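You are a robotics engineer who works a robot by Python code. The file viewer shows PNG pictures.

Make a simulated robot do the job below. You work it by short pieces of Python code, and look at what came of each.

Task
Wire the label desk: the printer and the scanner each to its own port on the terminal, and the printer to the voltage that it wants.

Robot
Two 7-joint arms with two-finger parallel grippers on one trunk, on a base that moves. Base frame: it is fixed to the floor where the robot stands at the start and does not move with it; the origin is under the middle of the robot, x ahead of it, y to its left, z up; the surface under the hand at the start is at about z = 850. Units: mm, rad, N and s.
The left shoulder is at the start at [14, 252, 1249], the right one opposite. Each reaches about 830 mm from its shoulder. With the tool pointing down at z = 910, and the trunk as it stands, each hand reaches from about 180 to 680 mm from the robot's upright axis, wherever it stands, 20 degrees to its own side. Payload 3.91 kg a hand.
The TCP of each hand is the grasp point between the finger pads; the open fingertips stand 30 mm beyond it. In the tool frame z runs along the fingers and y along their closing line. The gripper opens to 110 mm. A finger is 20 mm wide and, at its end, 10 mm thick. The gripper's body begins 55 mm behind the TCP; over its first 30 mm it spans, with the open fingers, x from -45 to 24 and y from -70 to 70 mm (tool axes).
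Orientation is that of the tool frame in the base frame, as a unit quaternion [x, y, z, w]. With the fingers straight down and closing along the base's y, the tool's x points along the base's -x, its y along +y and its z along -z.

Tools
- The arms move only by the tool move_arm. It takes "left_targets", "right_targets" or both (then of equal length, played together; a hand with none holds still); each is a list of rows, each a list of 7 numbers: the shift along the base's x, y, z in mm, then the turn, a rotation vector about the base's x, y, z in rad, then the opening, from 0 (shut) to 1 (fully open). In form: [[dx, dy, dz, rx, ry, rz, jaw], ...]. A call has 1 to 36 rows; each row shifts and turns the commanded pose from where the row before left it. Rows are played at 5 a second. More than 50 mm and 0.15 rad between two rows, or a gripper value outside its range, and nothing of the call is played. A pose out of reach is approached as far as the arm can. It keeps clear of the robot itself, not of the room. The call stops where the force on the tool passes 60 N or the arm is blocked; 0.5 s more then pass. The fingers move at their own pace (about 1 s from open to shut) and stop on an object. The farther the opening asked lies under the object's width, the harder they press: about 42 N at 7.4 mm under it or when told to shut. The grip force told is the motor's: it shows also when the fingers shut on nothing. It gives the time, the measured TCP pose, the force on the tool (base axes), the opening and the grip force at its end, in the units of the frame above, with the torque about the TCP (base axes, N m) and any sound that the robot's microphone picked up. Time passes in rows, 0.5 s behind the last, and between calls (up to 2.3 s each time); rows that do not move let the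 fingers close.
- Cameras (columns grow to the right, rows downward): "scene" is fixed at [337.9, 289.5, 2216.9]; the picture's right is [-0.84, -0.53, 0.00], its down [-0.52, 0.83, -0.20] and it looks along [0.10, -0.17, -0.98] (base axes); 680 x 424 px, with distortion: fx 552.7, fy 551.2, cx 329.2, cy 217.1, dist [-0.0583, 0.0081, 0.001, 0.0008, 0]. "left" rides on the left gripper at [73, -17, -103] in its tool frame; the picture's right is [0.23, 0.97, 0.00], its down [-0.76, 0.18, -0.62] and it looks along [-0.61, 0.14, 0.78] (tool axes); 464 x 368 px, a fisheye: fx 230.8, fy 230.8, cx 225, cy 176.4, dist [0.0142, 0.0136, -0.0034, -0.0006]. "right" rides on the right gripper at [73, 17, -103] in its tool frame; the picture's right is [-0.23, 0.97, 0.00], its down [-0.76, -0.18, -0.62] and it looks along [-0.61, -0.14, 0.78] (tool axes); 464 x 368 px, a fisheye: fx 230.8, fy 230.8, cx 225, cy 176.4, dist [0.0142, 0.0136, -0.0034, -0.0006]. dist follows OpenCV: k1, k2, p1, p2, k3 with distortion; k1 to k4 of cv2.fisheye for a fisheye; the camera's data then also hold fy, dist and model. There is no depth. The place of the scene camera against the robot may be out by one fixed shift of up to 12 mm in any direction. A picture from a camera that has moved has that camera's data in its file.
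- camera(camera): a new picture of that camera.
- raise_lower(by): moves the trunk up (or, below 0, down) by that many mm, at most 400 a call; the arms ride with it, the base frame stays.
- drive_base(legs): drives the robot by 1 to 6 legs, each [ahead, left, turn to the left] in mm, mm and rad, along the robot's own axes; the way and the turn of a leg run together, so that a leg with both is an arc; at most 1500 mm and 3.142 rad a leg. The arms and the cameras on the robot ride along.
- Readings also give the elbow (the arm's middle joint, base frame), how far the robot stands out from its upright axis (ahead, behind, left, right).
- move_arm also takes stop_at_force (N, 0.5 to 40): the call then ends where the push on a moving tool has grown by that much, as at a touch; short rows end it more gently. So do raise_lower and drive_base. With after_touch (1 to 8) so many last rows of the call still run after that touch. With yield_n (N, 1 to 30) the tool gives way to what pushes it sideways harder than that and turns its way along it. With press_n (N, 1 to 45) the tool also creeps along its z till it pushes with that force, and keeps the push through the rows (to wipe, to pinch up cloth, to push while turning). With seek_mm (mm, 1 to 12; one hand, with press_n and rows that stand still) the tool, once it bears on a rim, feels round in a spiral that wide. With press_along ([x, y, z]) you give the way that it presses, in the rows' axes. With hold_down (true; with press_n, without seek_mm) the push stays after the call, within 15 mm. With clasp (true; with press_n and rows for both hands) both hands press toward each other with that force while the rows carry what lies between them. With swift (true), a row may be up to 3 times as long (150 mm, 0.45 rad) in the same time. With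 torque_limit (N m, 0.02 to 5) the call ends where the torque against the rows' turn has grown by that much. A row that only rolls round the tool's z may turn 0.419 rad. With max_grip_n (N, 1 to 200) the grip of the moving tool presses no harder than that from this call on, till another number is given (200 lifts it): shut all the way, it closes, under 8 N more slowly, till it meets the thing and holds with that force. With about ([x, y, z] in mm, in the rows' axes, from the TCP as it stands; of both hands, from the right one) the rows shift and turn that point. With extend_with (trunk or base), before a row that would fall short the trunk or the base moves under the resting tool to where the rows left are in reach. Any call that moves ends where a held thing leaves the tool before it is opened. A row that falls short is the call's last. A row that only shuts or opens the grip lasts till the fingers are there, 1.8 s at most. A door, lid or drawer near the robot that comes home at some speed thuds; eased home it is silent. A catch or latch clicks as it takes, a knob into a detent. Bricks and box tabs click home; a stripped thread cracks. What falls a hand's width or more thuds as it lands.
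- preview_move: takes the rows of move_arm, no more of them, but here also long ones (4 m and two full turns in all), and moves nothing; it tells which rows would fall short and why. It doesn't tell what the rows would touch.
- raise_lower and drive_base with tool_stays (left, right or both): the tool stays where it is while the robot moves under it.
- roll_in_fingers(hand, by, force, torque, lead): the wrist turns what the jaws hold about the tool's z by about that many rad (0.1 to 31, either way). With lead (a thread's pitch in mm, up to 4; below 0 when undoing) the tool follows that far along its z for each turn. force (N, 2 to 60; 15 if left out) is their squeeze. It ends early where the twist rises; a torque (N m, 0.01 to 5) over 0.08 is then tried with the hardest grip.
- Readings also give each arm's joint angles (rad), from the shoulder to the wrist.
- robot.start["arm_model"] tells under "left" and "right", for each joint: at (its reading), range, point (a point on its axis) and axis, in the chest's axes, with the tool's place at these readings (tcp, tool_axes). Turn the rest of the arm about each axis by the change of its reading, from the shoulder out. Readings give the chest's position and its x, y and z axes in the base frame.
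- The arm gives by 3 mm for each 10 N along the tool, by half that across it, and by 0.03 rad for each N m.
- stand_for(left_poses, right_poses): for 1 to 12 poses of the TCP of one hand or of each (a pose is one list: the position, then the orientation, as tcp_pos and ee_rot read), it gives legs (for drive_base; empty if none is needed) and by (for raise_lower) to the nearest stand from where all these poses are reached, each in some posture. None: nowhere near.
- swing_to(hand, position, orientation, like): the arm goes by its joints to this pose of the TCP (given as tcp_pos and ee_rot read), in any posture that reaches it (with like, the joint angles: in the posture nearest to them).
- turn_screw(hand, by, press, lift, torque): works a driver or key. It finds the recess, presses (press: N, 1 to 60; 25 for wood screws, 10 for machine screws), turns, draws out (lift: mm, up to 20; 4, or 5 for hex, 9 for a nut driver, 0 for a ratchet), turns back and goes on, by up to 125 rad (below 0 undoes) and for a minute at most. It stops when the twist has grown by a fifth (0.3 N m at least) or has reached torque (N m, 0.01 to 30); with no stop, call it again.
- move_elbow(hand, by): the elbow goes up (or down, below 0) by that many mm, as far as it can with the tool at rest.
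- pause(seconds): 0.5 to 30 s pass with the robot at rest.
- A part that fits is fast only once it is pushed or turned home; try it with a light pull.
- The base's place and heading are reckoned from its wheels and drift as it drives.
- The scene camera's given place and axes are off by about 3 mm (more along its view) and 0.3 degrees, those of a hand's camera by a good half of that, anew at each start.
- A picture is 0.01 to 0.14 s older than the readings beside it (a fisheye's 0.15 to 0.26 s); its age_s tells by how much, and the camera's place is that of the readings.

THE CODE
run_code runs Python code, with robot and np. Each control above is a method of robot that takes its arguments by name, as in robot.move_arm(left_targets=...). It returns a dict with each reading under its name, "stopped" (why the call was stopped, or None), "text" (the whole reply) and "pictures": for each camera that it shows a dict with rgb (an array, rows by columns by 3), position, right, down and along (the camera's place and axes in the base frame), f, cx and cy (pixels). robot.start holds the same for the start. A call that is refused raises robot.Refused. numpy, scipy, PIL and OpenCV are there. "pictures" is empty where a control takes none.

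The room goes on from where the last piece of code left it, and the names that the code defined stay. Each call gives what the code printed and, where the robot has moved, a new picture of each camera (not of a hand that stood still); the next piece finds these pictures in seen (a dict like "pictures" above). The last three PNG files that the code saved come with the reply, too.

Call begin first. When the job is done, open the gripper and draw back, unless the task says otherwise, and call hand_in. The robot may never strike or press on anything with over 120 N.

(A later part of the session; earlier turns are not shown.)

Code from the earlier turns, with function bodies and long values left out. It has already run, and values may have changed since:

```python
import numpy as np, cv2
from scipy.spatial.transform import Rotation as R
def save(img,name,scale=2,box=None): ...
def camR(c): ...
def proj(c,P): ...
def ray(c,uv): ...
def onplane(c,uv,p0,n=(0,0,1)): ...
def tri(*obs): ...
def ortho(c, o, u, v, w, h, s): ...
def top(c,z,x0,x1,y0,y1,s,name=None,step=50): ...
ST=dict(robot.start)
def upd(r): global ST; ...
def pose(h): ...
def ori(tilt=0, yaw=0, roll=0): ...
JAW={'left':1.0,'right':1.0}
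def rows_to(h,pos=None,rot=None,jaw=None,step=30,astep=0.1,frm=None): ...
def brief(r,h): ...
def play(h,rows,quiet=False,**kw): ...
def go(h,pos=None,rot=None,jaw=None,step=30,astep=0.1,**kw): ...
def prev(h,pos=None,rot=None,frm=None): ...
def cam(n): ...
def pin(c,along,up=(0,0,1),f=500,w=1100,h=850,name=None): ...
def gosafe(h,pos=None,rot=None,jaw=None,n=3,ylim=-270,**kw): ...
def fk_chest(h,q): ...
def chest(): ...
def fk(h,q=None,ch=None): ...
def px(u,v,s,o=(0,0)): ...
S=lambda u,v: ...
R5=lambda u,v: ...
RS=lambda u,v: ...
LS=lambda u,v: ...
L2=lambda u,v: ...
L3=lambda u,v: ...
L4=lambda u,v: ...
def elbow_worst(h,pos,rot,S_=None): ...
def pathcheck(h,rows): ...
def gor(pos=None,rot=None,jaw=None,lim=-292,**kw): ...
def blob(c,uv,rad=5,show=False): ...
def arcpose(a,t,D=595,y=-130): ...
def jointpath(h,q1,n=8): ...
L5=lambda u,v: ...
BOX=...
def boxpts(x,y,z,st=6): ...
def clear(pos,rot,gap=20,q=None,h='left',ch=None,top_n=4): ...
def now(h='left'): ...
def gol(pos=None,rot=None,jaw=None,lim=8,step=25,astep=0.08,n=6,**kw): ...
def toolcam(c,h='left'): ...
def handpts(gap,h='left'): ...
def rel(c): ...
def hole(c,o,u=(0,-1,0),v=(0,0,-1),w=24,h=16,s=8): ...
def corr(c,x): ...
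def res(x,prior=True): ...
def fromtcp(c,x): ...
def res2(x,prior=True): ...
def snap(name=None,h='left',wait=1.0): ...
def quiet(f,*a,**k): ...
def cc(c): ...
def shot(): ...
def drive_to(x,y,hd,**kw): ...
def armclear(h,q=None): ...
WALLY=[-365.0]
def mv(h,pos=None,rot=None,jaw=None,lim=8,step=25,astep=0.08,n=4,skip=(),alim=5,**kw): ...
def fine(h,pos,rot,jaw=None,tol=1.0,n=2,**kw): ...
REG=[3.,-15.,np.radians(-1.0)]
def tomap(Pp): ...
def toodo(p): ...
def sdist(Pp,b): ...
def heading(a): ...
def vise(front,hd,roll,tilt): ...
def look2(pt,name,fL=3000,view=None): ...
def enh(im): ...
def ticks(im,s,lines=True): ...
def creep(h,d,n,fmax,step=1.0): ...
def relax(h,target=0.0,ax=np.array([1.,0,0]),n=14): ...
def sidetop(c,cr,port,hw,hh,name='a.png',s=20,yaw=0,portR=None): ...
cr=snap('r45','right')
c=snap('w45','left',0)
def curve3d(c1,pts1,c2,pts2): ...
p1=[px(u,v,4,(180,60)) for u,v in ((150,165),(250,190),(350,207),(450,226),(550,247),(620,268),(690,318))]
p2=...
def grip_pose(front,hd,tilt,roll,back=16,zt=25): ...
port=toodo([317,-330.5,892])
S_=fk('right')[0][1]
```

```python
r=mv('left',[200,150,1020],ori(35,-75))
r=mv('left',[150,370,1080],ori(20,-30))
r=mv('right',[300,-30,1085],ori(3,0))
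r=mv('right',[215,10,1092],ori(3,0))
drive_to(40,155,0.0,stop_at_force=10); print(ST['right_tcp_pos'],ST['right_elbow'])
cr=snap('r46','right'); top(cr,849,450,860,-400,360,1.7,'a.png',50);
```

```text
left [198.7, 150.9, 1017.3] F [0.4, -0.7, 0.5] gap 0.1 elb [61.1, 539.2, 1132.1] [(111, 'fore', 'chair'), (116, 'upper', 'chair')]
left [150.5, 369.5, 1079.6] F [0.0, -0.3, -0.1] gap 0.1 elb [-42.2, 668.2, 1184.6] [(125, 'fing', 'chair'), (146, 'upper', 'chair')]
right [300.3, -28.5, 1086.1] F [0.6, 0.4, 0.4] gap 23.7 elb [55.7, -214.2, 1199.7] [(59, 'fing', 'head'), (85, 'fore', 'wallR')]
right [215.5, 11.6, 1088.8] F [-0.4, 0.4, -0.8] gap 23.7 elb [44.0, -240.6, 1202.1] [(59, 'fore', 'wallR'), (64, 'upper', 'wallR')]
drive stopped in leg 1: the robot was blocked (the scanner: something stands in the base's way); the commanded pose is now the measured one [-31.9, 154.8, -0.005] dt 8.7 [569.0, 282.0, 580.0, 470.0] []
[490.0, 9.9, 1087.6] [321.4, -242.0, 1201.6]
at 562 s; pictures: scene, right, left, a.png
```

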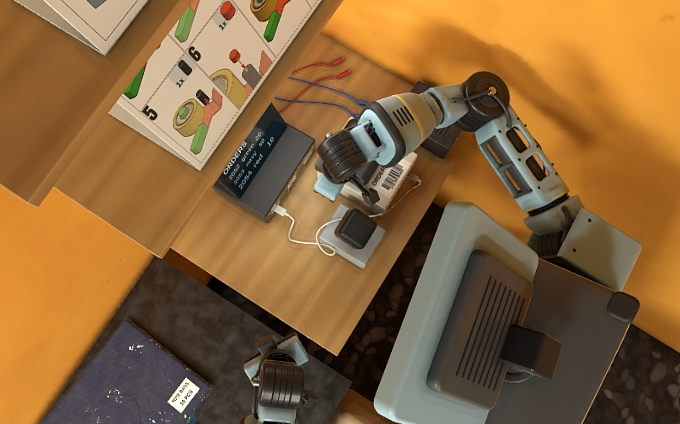

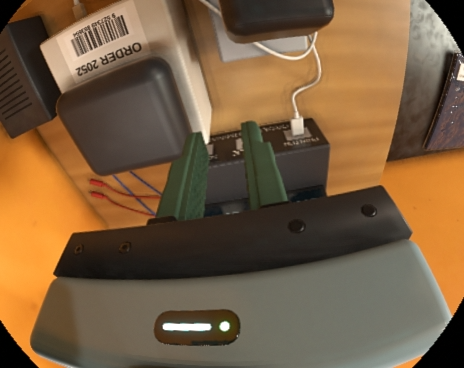

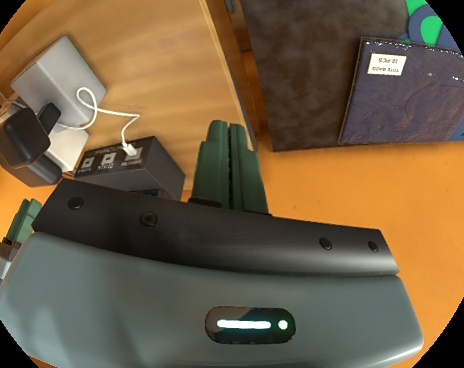

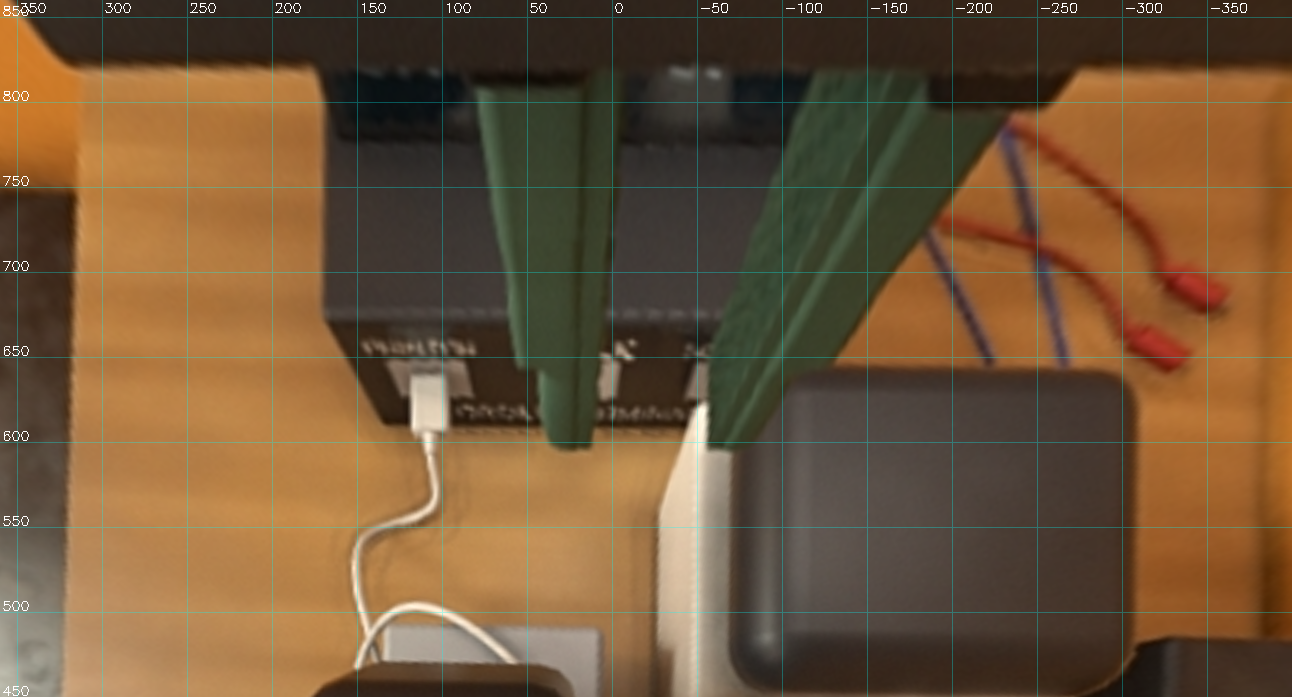

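```python
REG[:]=[0,-19,np.radians(-1.3)]; WALLY[0]=-382
drive_to(-36,130,0.0,stop_at_force=10)
drive_to(45,130,0.0,stop_at_force=10); print(ST['right_tcp_pos'],ST['right_elbow'],now('right'))
S_=fk('right')[0][1]; print(S_)
for t in (8,12,16):
    p,rt=grip_pose([645,-330,855],-121,t,0); print(t,elbow_worst('right',p,rt)); prev('right',p+[0,0,30],rt)
```

```text
drive None [-43.5, 133.4, -0.0] dt 1.5 [569.0, 282.0, 580.0, 470.0] []
drive None [47.8, 126.7, -0.003] dt 2.4 [568.0, 282.0, 580.0, 470.0] []
[572.3, -17.5, 1088.6] [402.8, -273.2, 1200.5] [(38, 'fore', 'shelf'), (42, 'fore', 'wallR'), (46, 'wrist', 'shelf'), (47, 'upper', 'wallR')]
[ 103.7688 -124.102  1158.1212]
8 {'D': 596, 'ymin': -327, 'W': array([ 669., -291., 1068.])}
every row is in reach
12 {'D': 600, 'ymin': -316, 'W': array([ 676., -278., 1065.])}
every row is in reach
16 {'D': 605, 'ymin': -304, 'W': array([ 684., -265., 1062.])}
every row is in reach
at 566 s; pictures: scene, right, left
```

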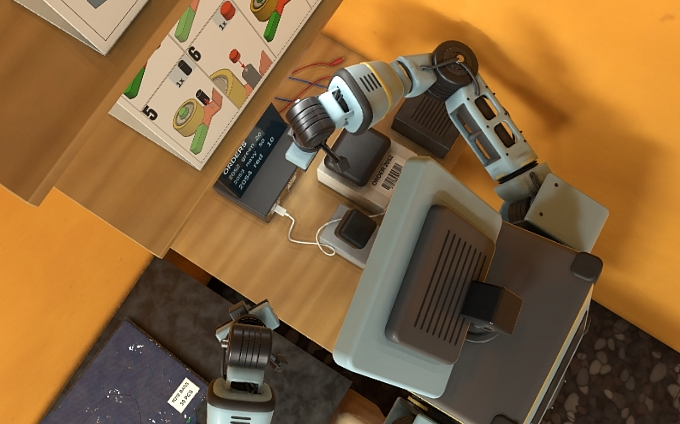

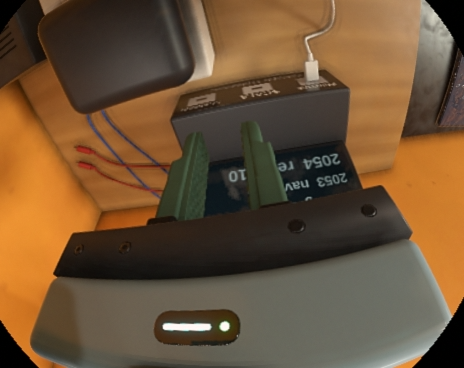

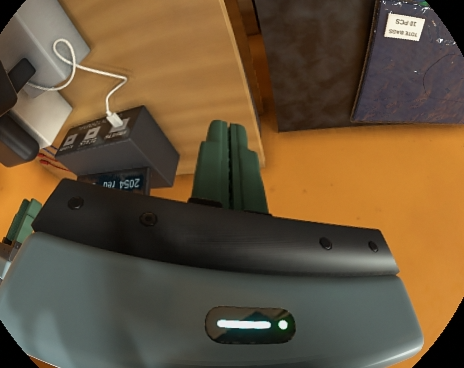

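```python
drive_to(24,128,0.0,stop_at_force=10)
r=mv('right',[630,-60,1080],ori(3,-20),jaw=0.45,n=2)
r=mv('right',[670,-190,1010],ori(8,-70),n=2)
r=mv('right',[660,-270,950],ori(12,-105),n=2)
r=mv('right',[654,-305,915],ori(13,-120),n=2)
cr=snap('r47','right'); top(cr,855,610,730,-390,-250,8,'a.png',10); print(ST['right_joint angles'])
```

```text
drive None [21.3, 130.6, 0.002] dt 1.5 [568.0, 282.0, 580.0, 470.0] []
right [629.9, -56.6, 1079.0] F [0.0, 0.5, 0.2] gap 49.7 elb [387.2, -246.9, 1198.0] [(29, 'fing', 'screen'), (42, 'fore', 'shelf')]
NOT MOVED, hand clearance (-3, 'fing', 'screen')
Traceback (most recent call last):
  File "code87", line 4, in <module>
    r=mv('right',[670,-190,1010],ori(8,-70),n=2)
  File "code52", line 12, in mv
    if worst[0]<lim: print('NOT MOVED, hand clearance',worst); raise RuntimeError('clearance')
                                                               ^^^^^^^^^^^^^^^^^^^^^^^^^^^^^^^
RuntimeError: clearance
at 570 s; pictures: scene, right, left
```

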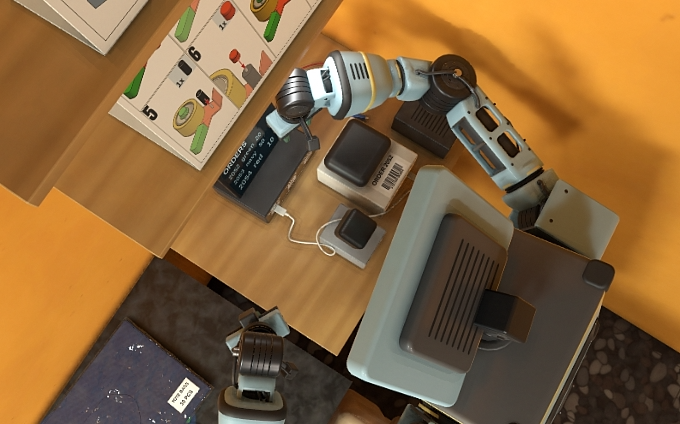

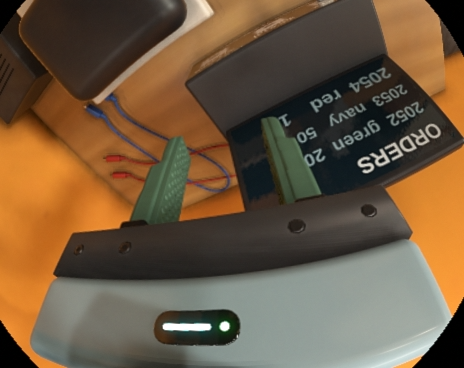

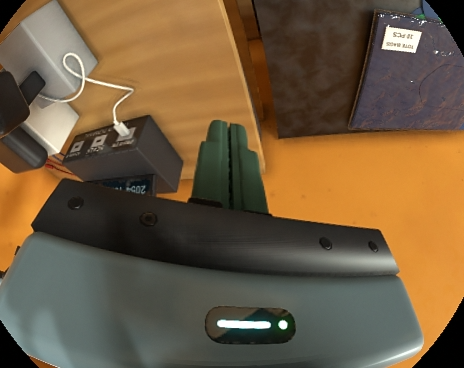

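```python
r=mv('right',[645,-165,1060],ori(5,-45),n=2)
r=mv('right',[670,-215,1005],ori(8,-75),n=2)
r=mv('right',[660,-270,950],ori(12,-105),n=2)
r=mv('right',[654,-305,915],ori(13,-120),n=2)
cr=snap('r47','right'); top(cr,855,610,730,-390,-250,8,'a.png',10); print(ST['right_joint angles'])
```

```text
right [643.5, -167.5, 1060.6] F [-0.3, -0.9, -0.7] gap 49.7 elb [363.3, -297.0, 1186.2] [(14, 'fore', 'wallR'), (19, 'upper', 'wallR')]
right [671.1, -215.7, 1003.9] F [-0.3, 0.7, -0.2] gap 49.7 elb [372.0, -286.2, 1165.8] [(13, 'cam', 'screen'), (25, 'fore', 'wallR')]
NOT MOVED, hand clearance (5, 'cam', 'screen')
Traceback (most recent call last):
  File "code88", line 4, in <module>
    r=mv('right',[660,-270,950],ori(12,-105),n=2)
  File "code52", line 12, in mv
    if worst[0]<lim: print('NOT MOVED, hand clearance',worst); raise RuntimeError('clearance')
                                                               ^^^^^^^^^^^^^^^^^^^^^^^^^^^^^^^
RuntimeError: clearance
at 575 s; pictures: scene, right
```

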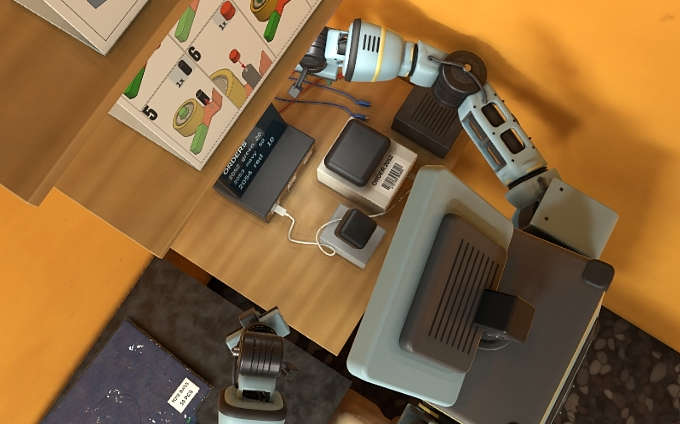

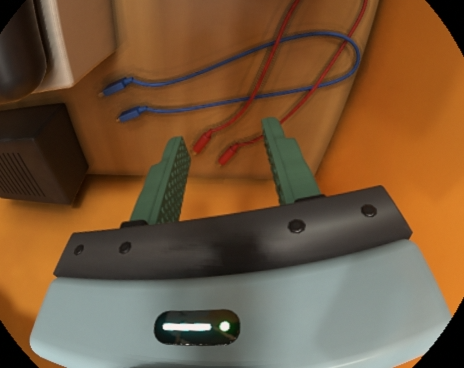

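```python
cr=snap('r46b','right'); top(cr,852,690,850,-300,-90,5,'b.png',0)
r=mv('right',[668,-258,975],ori(9,-85),n=2)
r=mv('right',[660,-285,945],ori(12,-108),n=2)
r=mv('right',[654,-305,915],ori(13,-120),n=2)
cr=snap('r47','right'); top(cr,855,610,730,-390,-250,8,'a.png',10); print(ST['right_joint angles'])
```

```text
right [669.6, -255.8, 975.7] F [1.4, 0.2, 0.3] gap 49.7 elb [368.9, -297.3, 1156.4] [(16, 'fore', 'wallR'), (21, 'upper', 'wallR')]
right [658.0, -283.9, 947.0] F [0.5, -0.4, 0.1] gap 49.7 elb [367.1, -294.8, 1141.5] [(14, 'fore', 'wallR'), (19, 'upper', 'wallR')]
right [655.8, -308.1, 912.1] F [-0.5, 0.1, 0.3] gap 49.7 elb [372.7, -288.4, 1125.1] [(23, 'fore', 'wallR'), (24, 'body', 'wallR')]
[1.876, 0.607, -1.506, 0.759, 1.333, -1.635, 2.244]
at 583 s; pictures: scene, right, b.png, a.png
```

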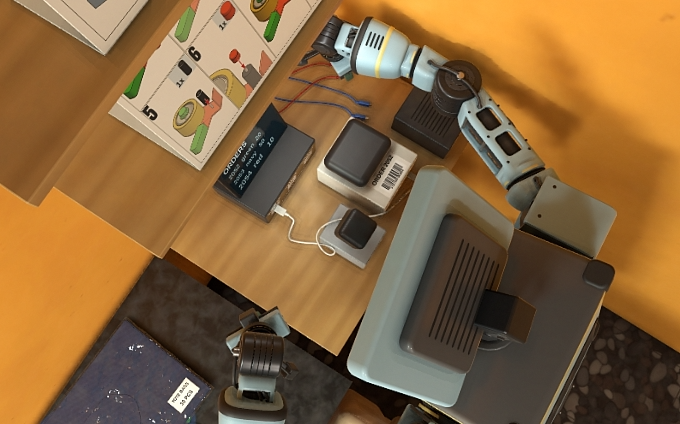

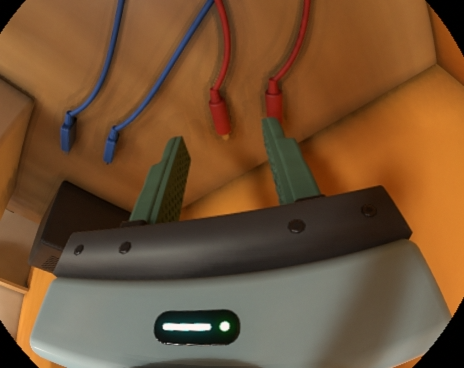

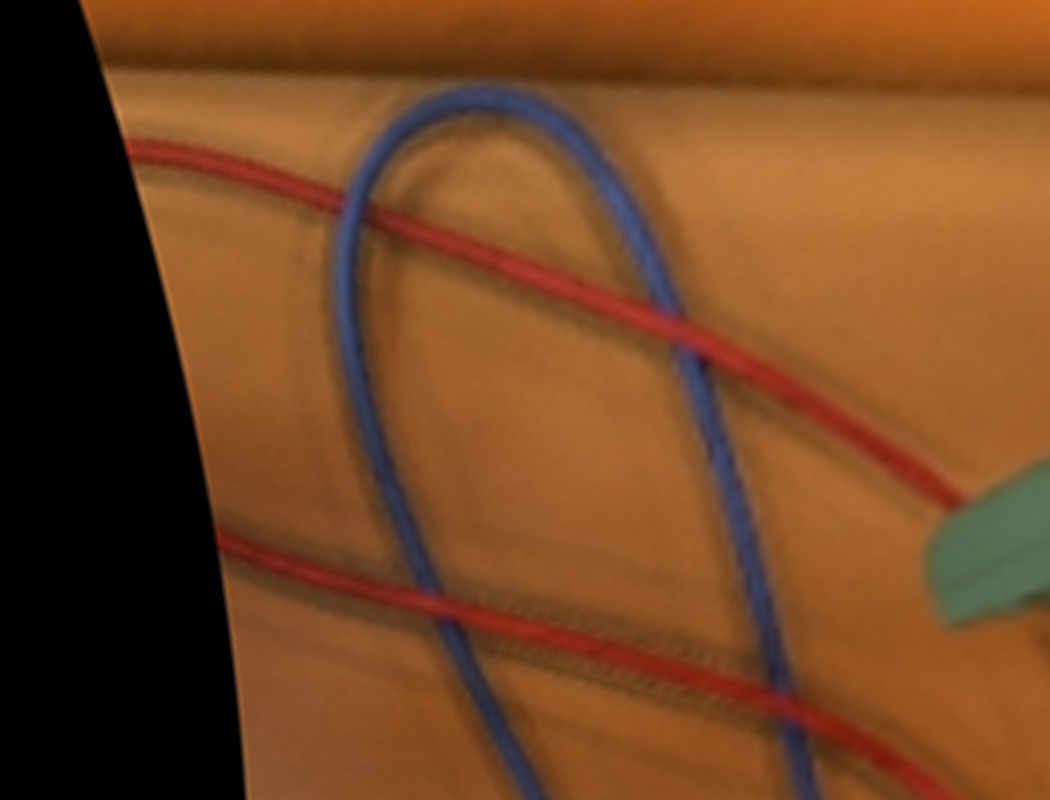

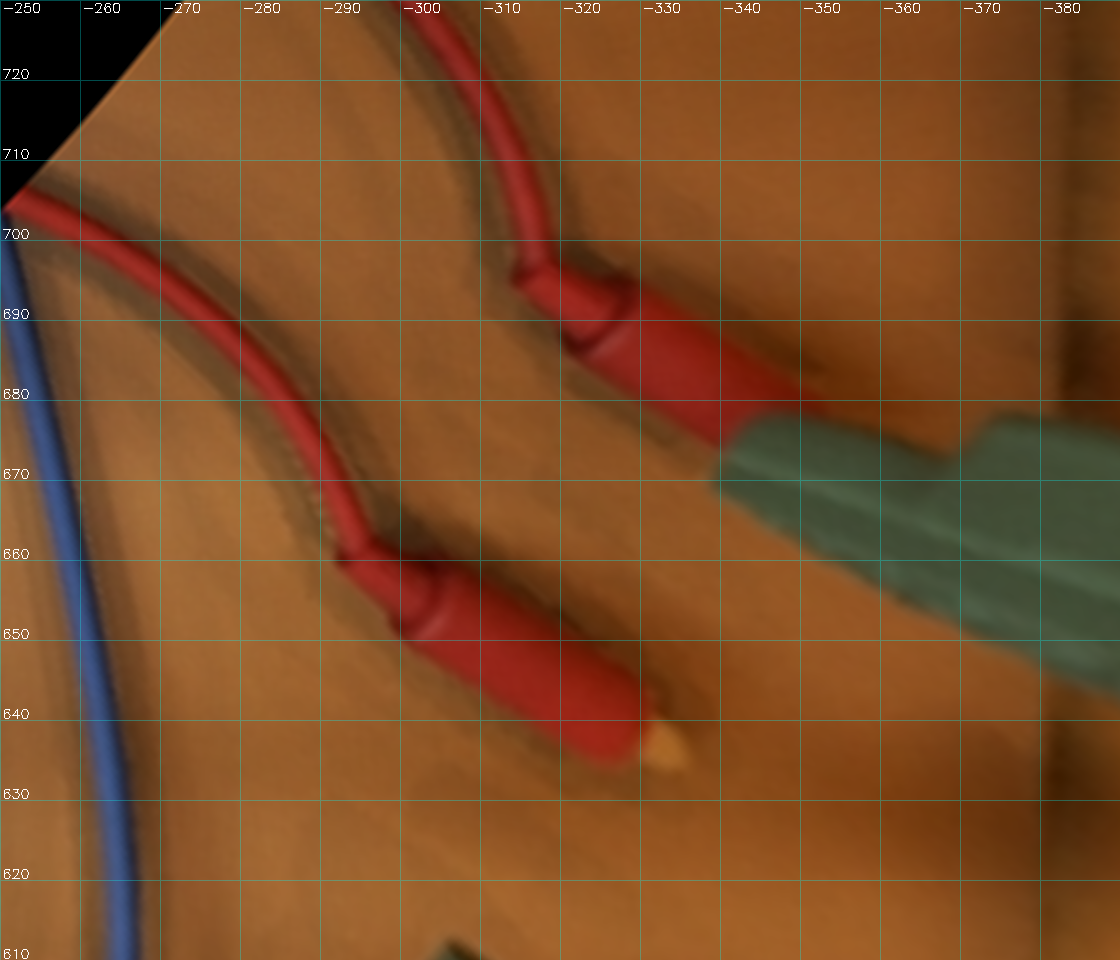

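```python
fine('right',[652,-309.3,897],ori(13,-122.5),jaw=0.24)
r=play('right',[[0,0,-2,0,0,0,0.24]]*11,stop_at_force=2.5)
r=play('right',[[0,0,0.8,0,0,0,0.24]],quiet=True)
cr=snap('r48','right'); top(cr,855,620,690,-360,-280,9,'a.png',10)
r=play('right',[[0,0,0,0,0,0,0.1]]*2+[[0,0,0,0,0,0,0]]*3,max_grip_n=15)
r=play('right',[[0,0,0,0,0,0,0]]*3,max_grip_n=42)
cr=snap('r49','right'); top(cr,855,620,690,-360,-280,9,'b.png',10); print(now('right'))
```

```text
right fine [652.0, -310.2, 896.8] [0.6, -0.6, 0.0]
right pos [649.9, -310.4, 882.1] rot [0.871, 0.478, -0.099, 0.055] F [-0.2, 0.2, -0.5] gap 26.6 grip 0.0 elbow [365.3, -286.0, 1110.2] stopped stopped in row 10 (right hand): the force on the tool changed by as much as was asked; the commanded pose now lies on the row's line, as far along as the tool got
    ["right joints allow a turn about the tool's z of: [0.698, -5.236]", 'stops so far: 3', "stopped in row 10 (right hand): the force on the tool changed by as much as was asked; the commanded pose now lies on the row's line, as far along as the tool got"]
right pos [649.5, -309.9, 880.4] rot [0.871, 0.478, -0.099, 0.056] F [-0.1, -0.6, 0.6] gap 11.3 grip 15.5 elbow [367.3, -286.8, 1114.2] stopped None
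    ["right joints allow a turn about the tool's z of: [0.698, -5.236]", 'stops so far: 3']
right pos [649.5, -309.9, 880.4] rot [0.871, 0.478, -0.099, 0.056] F [-0.4, 0.1, 0.4] gap 10.9 grip 41.9 elbow [367.3, -286.8, 1114.2] stopped None
    ["right joints allow a turn about the tool's z of: [0.698, -5.236]", 'stops so far: 3']
[(0, 'fing', 'desk'), (21, 'body', 'wallR'), (24, 'fore', 'wallR'), (29, 'upper', 'wallR')]
at 593 s; pictures: scene, right, a.png, b.png
```

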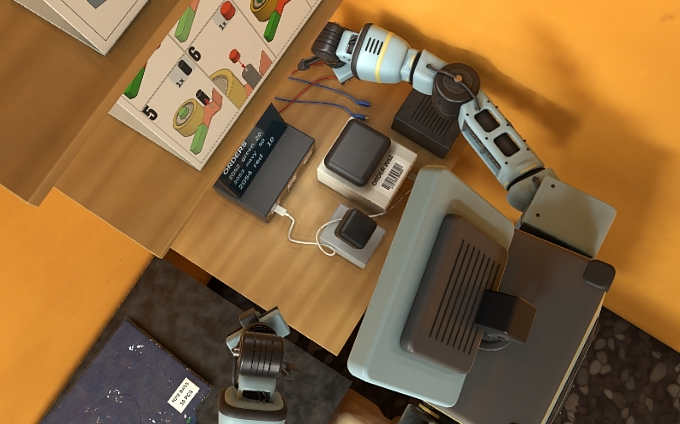

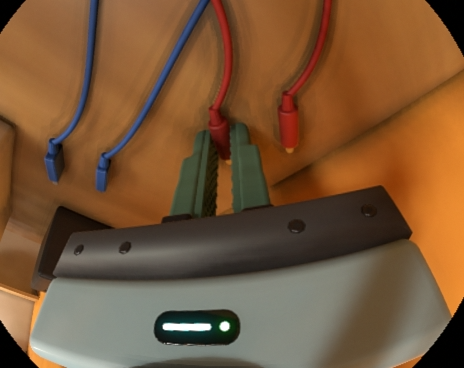

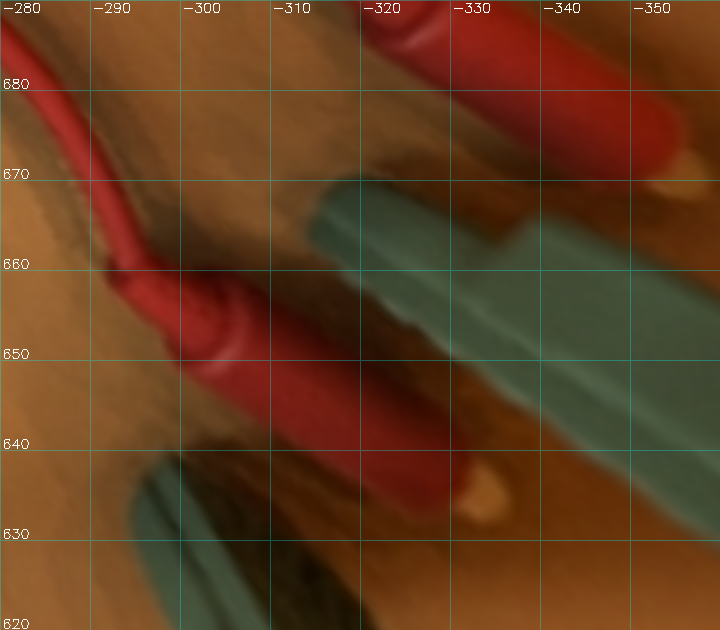

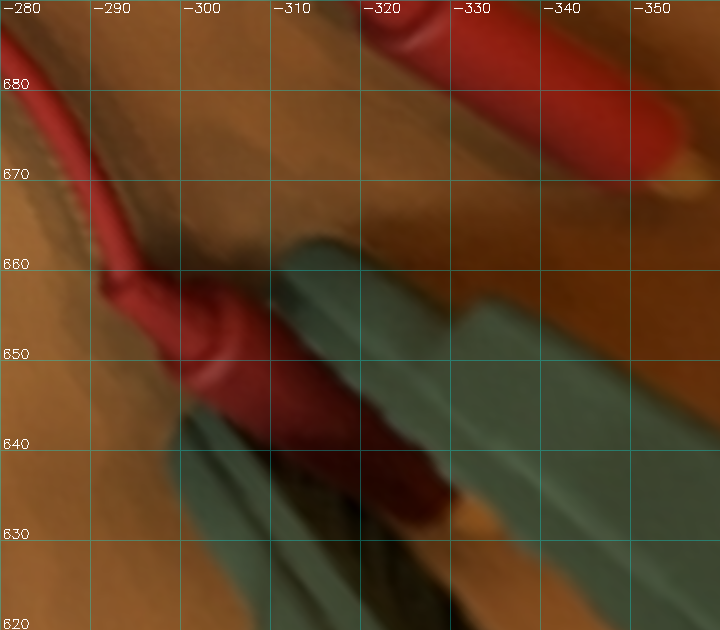

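```python
import inspect
print(BOX)
print(pose('right'),pose('left'),JAW)
print(ST.keys())
```

```text
{'desk': [287, 840, -365, 337, 820, 849], 'term': [604, 761, -76, 153, 849, 935], 'screen': [682, 776, -82, 146, 935, 1064], 'prn': [373, 562, -167, -10, 848, 950], 'lid': [436, 557, -158, -20, 950, 992], 'scn': [338, 471, 28, 125, 848, 930], 'head': [362, 447, 38, 118, 930, 1044], 'psu': [317, 474, -363, -232, 848, 926], 'wallR': [-2000, 900, -1000, -367, 0, 3000], 'wallF': [840, 1500, -1000, 3000, 0, 3000], 'shelf': [597, 840, -367, 337, 1380, 1900], 'table': [205, 840, 378, 2000, 600, 760], 'bag': [520, 840, 520, 1200, 760, 880], 'chair': [-900, 70, 395, 1300, 0, 950], 'armrest': [-900, 200, 395, 1300, 0, 700]}
(array([ 649.5, -309.9,  880.4]), Rotation.from_matrix(array([[ 0.52345955,  0.84371169, -0.11891463],
                            [ 0.82153706, -0.53678872, -0.19218408],
                            [-0.22597999,  0.00290782, -0.9741276 ]]))) (array([ 480.5,  341.2, 1079.1]), Rotation.from_matrix(array([[-0.81807792,  0.49331928,  0.29560887],
                            [ 0.46323579,  0.86984635, -0.16964649],
                            [-0.34082418, -0.00184744, -0.94012524]]))) {'left': 0.0, 'right': 0}
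dict_keys(['stopped', 'text', 't', 'left_tcp_pos', 'left_ee_rot', 'left_wrist_force', 'left_wrist_torque', 'left_finger_gap', 'left_gripper_force', 'left_joint angles', 'left_elbow', 'right_tcp_pos', 'right_ee_rot', 'right_wrist_force', 'right_wrist_torque', 'right_finger_gap', 'right_gripper_force', 'right_joint angles', 'right_elbow', 'trunk travel left (down, up)', 'robot x, y, heading', 'stands out', 'chest position', 'chest axes', 'pictures', 'arm_model', "left joints allow a turn about the tool's z of", 'left hand out of reach, approached as far as the arm can', "right joints allow a turn about the tool's z of", 'the right forearm leant on something, up to 27 N', 'stops so far', 'stopped in row 3 (right hand)', 'the right forearm leant on something, up to 5 N', 'left_mean force', 'right_mean force', 'stopped in row 14 (left hand)', 'stopped in row 10 (left hand)', 'stopped in row 8 (left hand)', 'stopped in row 5 (left hand)', 'stopped in leg 1', 'heard', 'stopped in row 4 (right hand)', 'stopped in row 10 (right hand)'])
at 593 s; pictures: none, as the robot has not moved
```

```python
c=cam('scene'); save(c['rgb'],'a.png',2)
c=snap('r1g','right',0.5); save(c['rgb'],'b.png',2)
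print(ST['text'])
```

```text
t: 593.1
left_tcp_pos: [480.5, 341.2, 1079.1]
left_ee_rot: [0.251, 0.952, -0.045, 0.167]
left_wrist_force: [0.4, 0.8, -0.3]
left_mean force: [-0.5, -0.3, -0.3]
left_wrist_torque: [-0.01, 0.01, 0.0]
left_finger_gap: 0.1
left_gripper_force: 0.2
left_joint angles: [2.101, 0.979, -1.36, 2.149, 1.567, -1.508, 0.665]
left_elbow: [287.8, 639.9, 1186.3]
right_tcp_pos: [649.6, -309.9, 880.4]
right_ee_rot: [0.871, 0.478, -0.099, 0.056]
right_wrist_force: [0.6, -0.7, 0.7]
right_mean force: [0.06, -0.37, -0.05]
right_wrist_torque: [-0.04, -0.05, 0.0]
right_finger_gap: 10.9
right_gripper_force: 42.1
right_joint angles: [1.833, 0.607, -1.546, 0.75, 1.356, -1.573, 2.299]
right_elbow: [367.3, -286.8, 1114.2]
trunk travel left (down, up): [-421.0, 93.0]
robot x, y, heading: [21.2, 130.6, 0.002]
stands out: [719.0, 282.0, 580.0, 486.0]
chest position: [61.2, 129.3, 1168.1]
chest axes: [[0.9099, 0.0011, -0.4147], [-0.0013, 1.0, 0.0], [0.4147, 0.0005, 0.9099]]
stops so far: 3
at 593 s; pictures: scene, a.png, b.png
```

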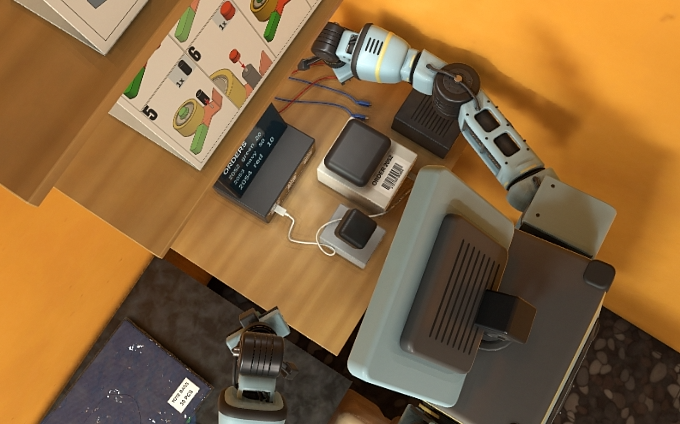

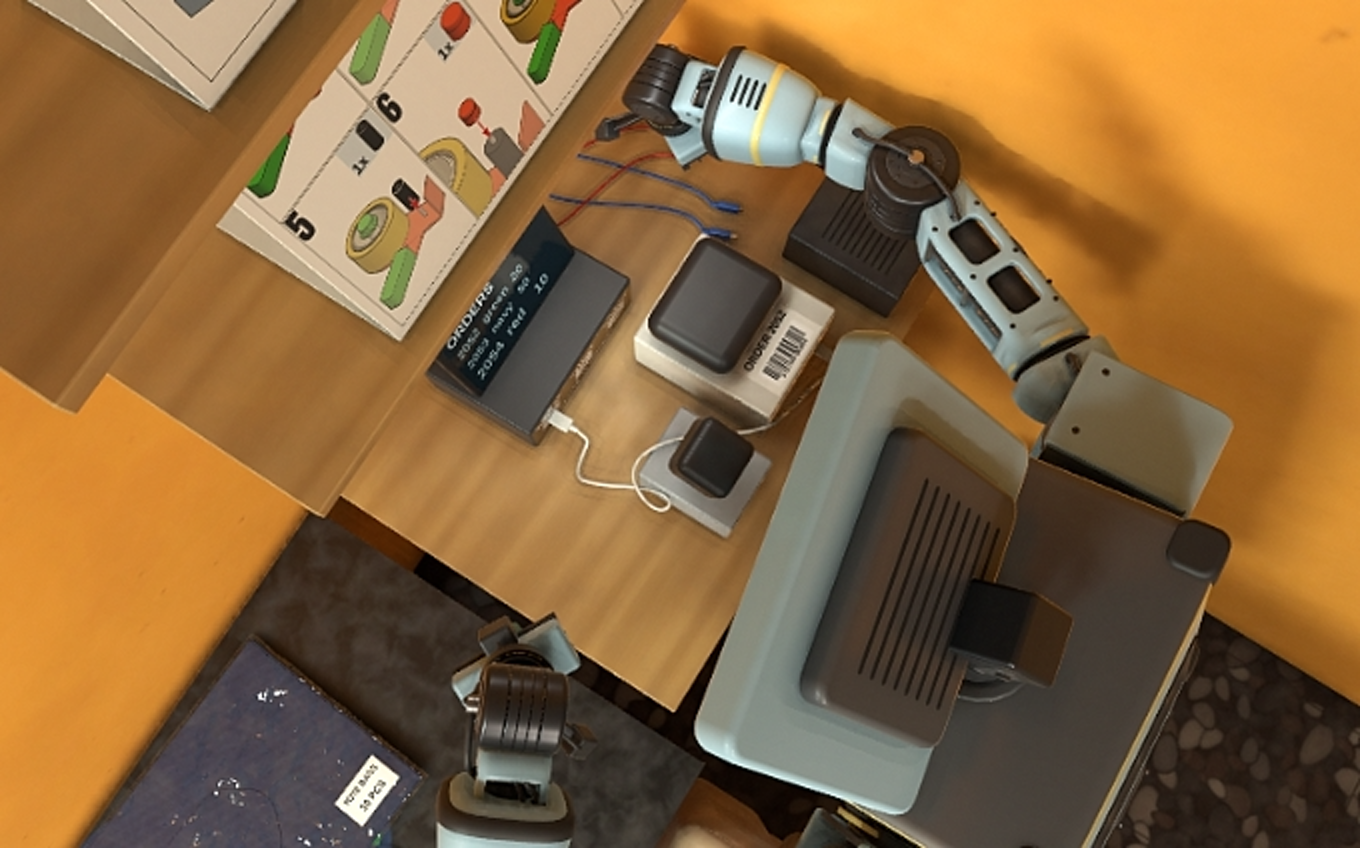

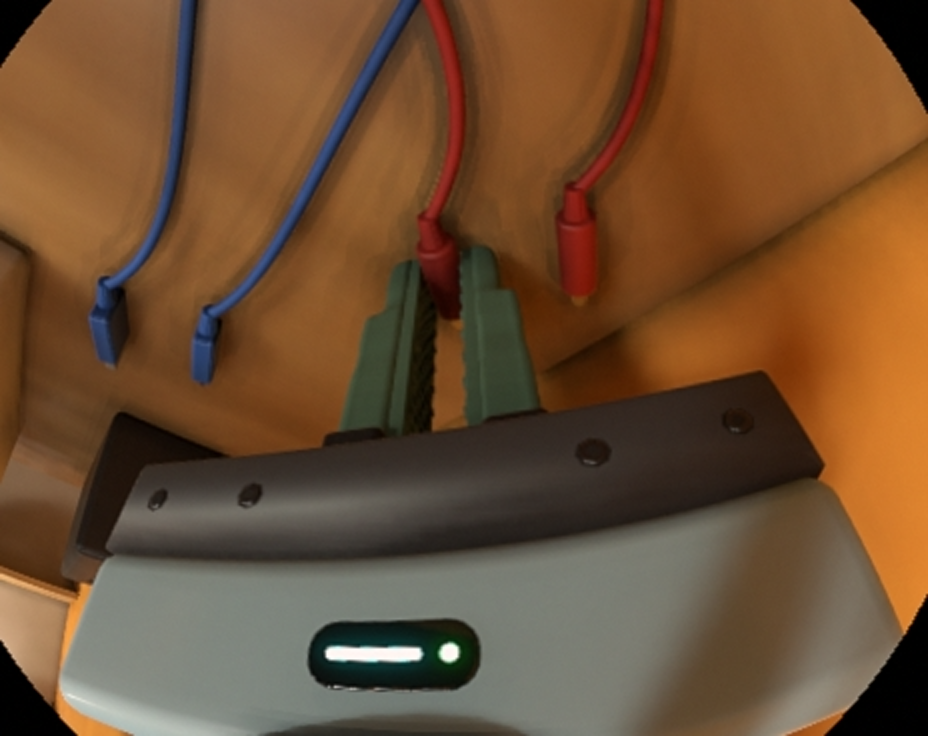

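```python
mv('right',[651,-308,895],ori(13,-122),lim=-5,step=8)
mv('right',[654,-305,915],ori(13,-120),lim=-5,step=12)
mv('right',[660,-285,945],ori(12,-108),lim=3,step=15)
c=snap('r1a','right'); save(c['rgb'],'b.png',2)
```

```text
right [652.1, -309.7, 897.2] F [-0.3, -0.4, 0.3] gap 10.9 elb [370.6, -284.4, 1118.7] [(17, 'fing', 'desk'), (22, 'body', 'wallR')]
right [653.3, -303.9, 915.0] F [-0.1, 0.0, 0.7] gap 10.9 elb [367.8, -288.9, 1128.6] [(24, 'fore', 'wallR'), (29, 'body', 'wallR')]
right [660.6, -285.1, 946.0] F [-0.1, -0.3, -0.2] gap 10.9 elb [365.4, -294.6, 1139.8] [(17, 'fore', 'wallR'), (22, 'upper', 'wallR')]
at 597 s; pictures: scene, right, b.png
```

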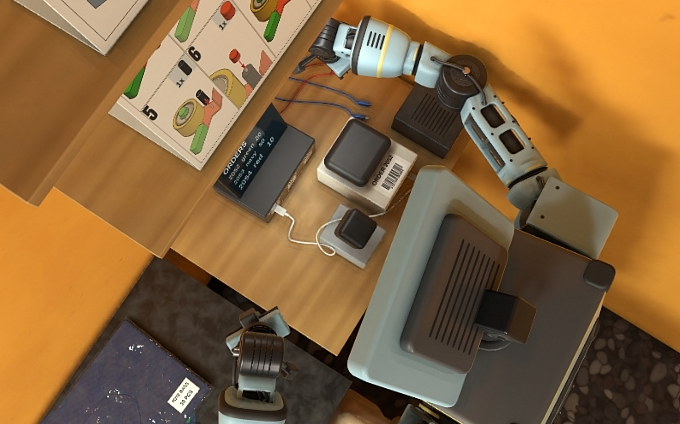

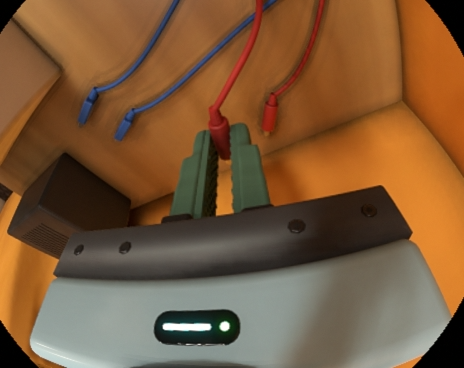

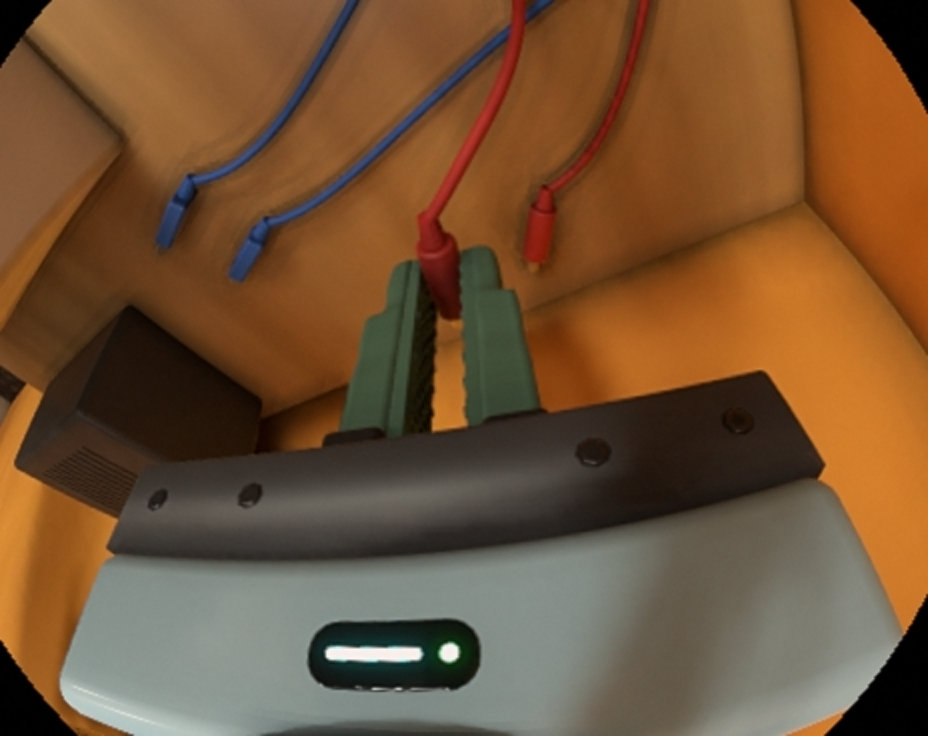

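```python
mv('right',[668,-258,975],ori(9,-85),lim=3,step=15)
mv('right',[670,-215,1005],ori(8,-75),lim=3,step=15)
c=snap('r1b','right'); save(c['rgb'],'b.png',2)
mv('right',[645,-165,1060],ori(5,-45),lim=3,step=15)
c=snap('r1c','right'); save(c['rgb'],'c.png',2)
c=cam('scene'); save(c['rgb'],'a.png',3,(200,0,480,280))
```

```text
right [668.3, -258.8, 973.8] F [-0.5, 1.5, -0.5] gap 10.9 elb [367.3, -299.4, 1154.2] [(11, 'fore', 'wallR'), (16, 'upper', 'wallR')]
right [671.0, -214.3, 1006.6] F [-0.4, -0.3, 0.4] gap 10.9 elb [375.2, -286.6, 1167.2] [(16, 'cam', 'screen'), (26, 'fore', 'wallR')]
right [643.6, -165.9, 1059.6] F [0.7, -0.6, 0.4] gap 10.9 elb [363.9, -298.7, 1192.2] [(17, 'fore', 'wallR'), (22, 'upper', 'wallR')]
at 605 s; pictures: scene, right, b.png, c.png, a.png
```

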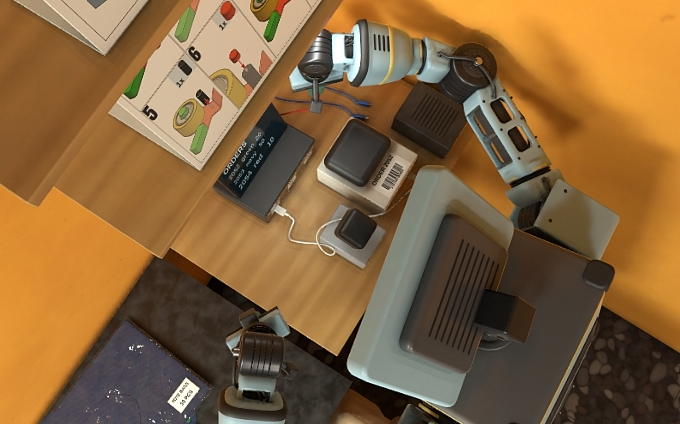

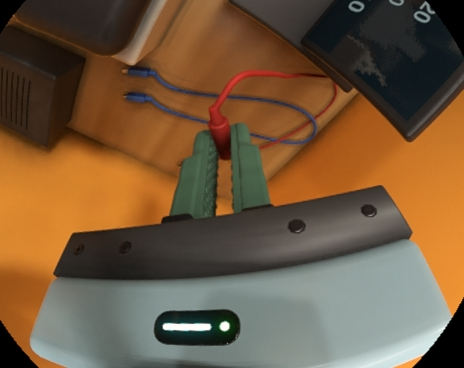

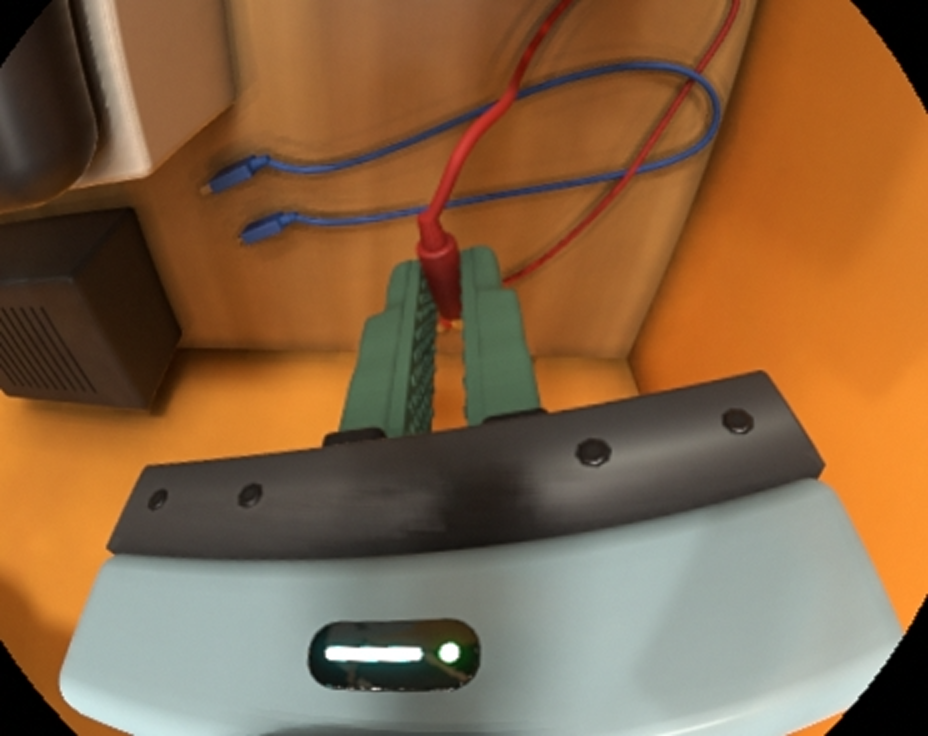

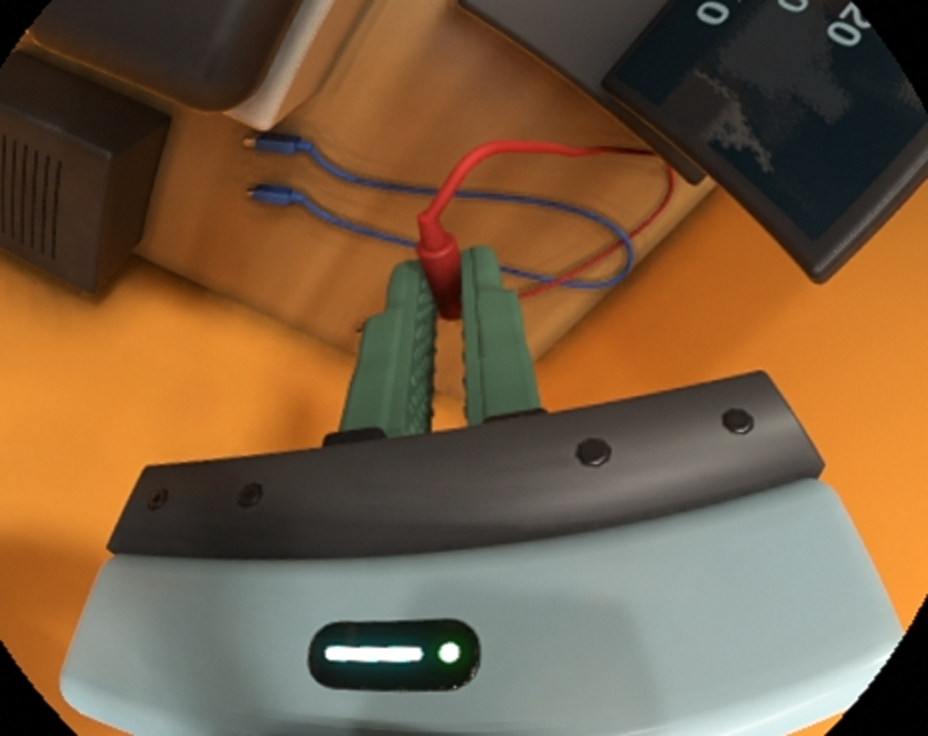

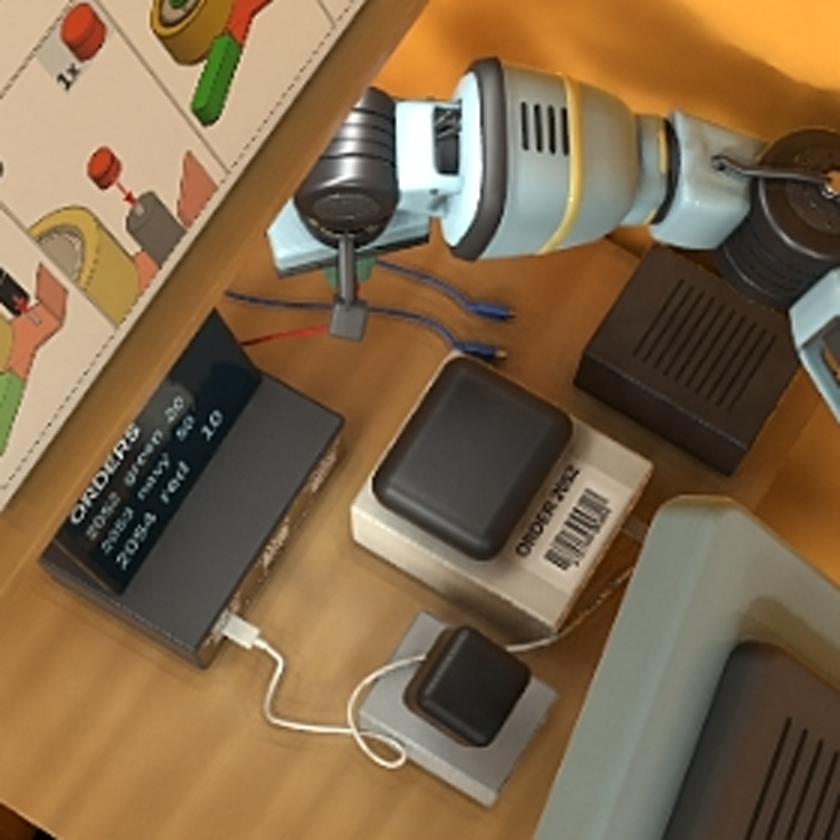

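```python
mv('right',[625,-60,1085],ori(6,-40),lim=3,step=15)
c=snap('r1d','right'); save(c['rgb'],'b.png',2)
c=cam('scene'); save(c['rgb'],'a.png',3,(200,0,480,280))
```

```text
right [623.9, -60.0, 1087.2] F [0.2, 0.7, -0.1] gap 10.9 elb [384.5, -246.1, 1205.0] [(35, 'fore', 'shelf'), (37, 'fing', 'screen')]
at 608 s; pictures: scene, right, b.png, a.png
```

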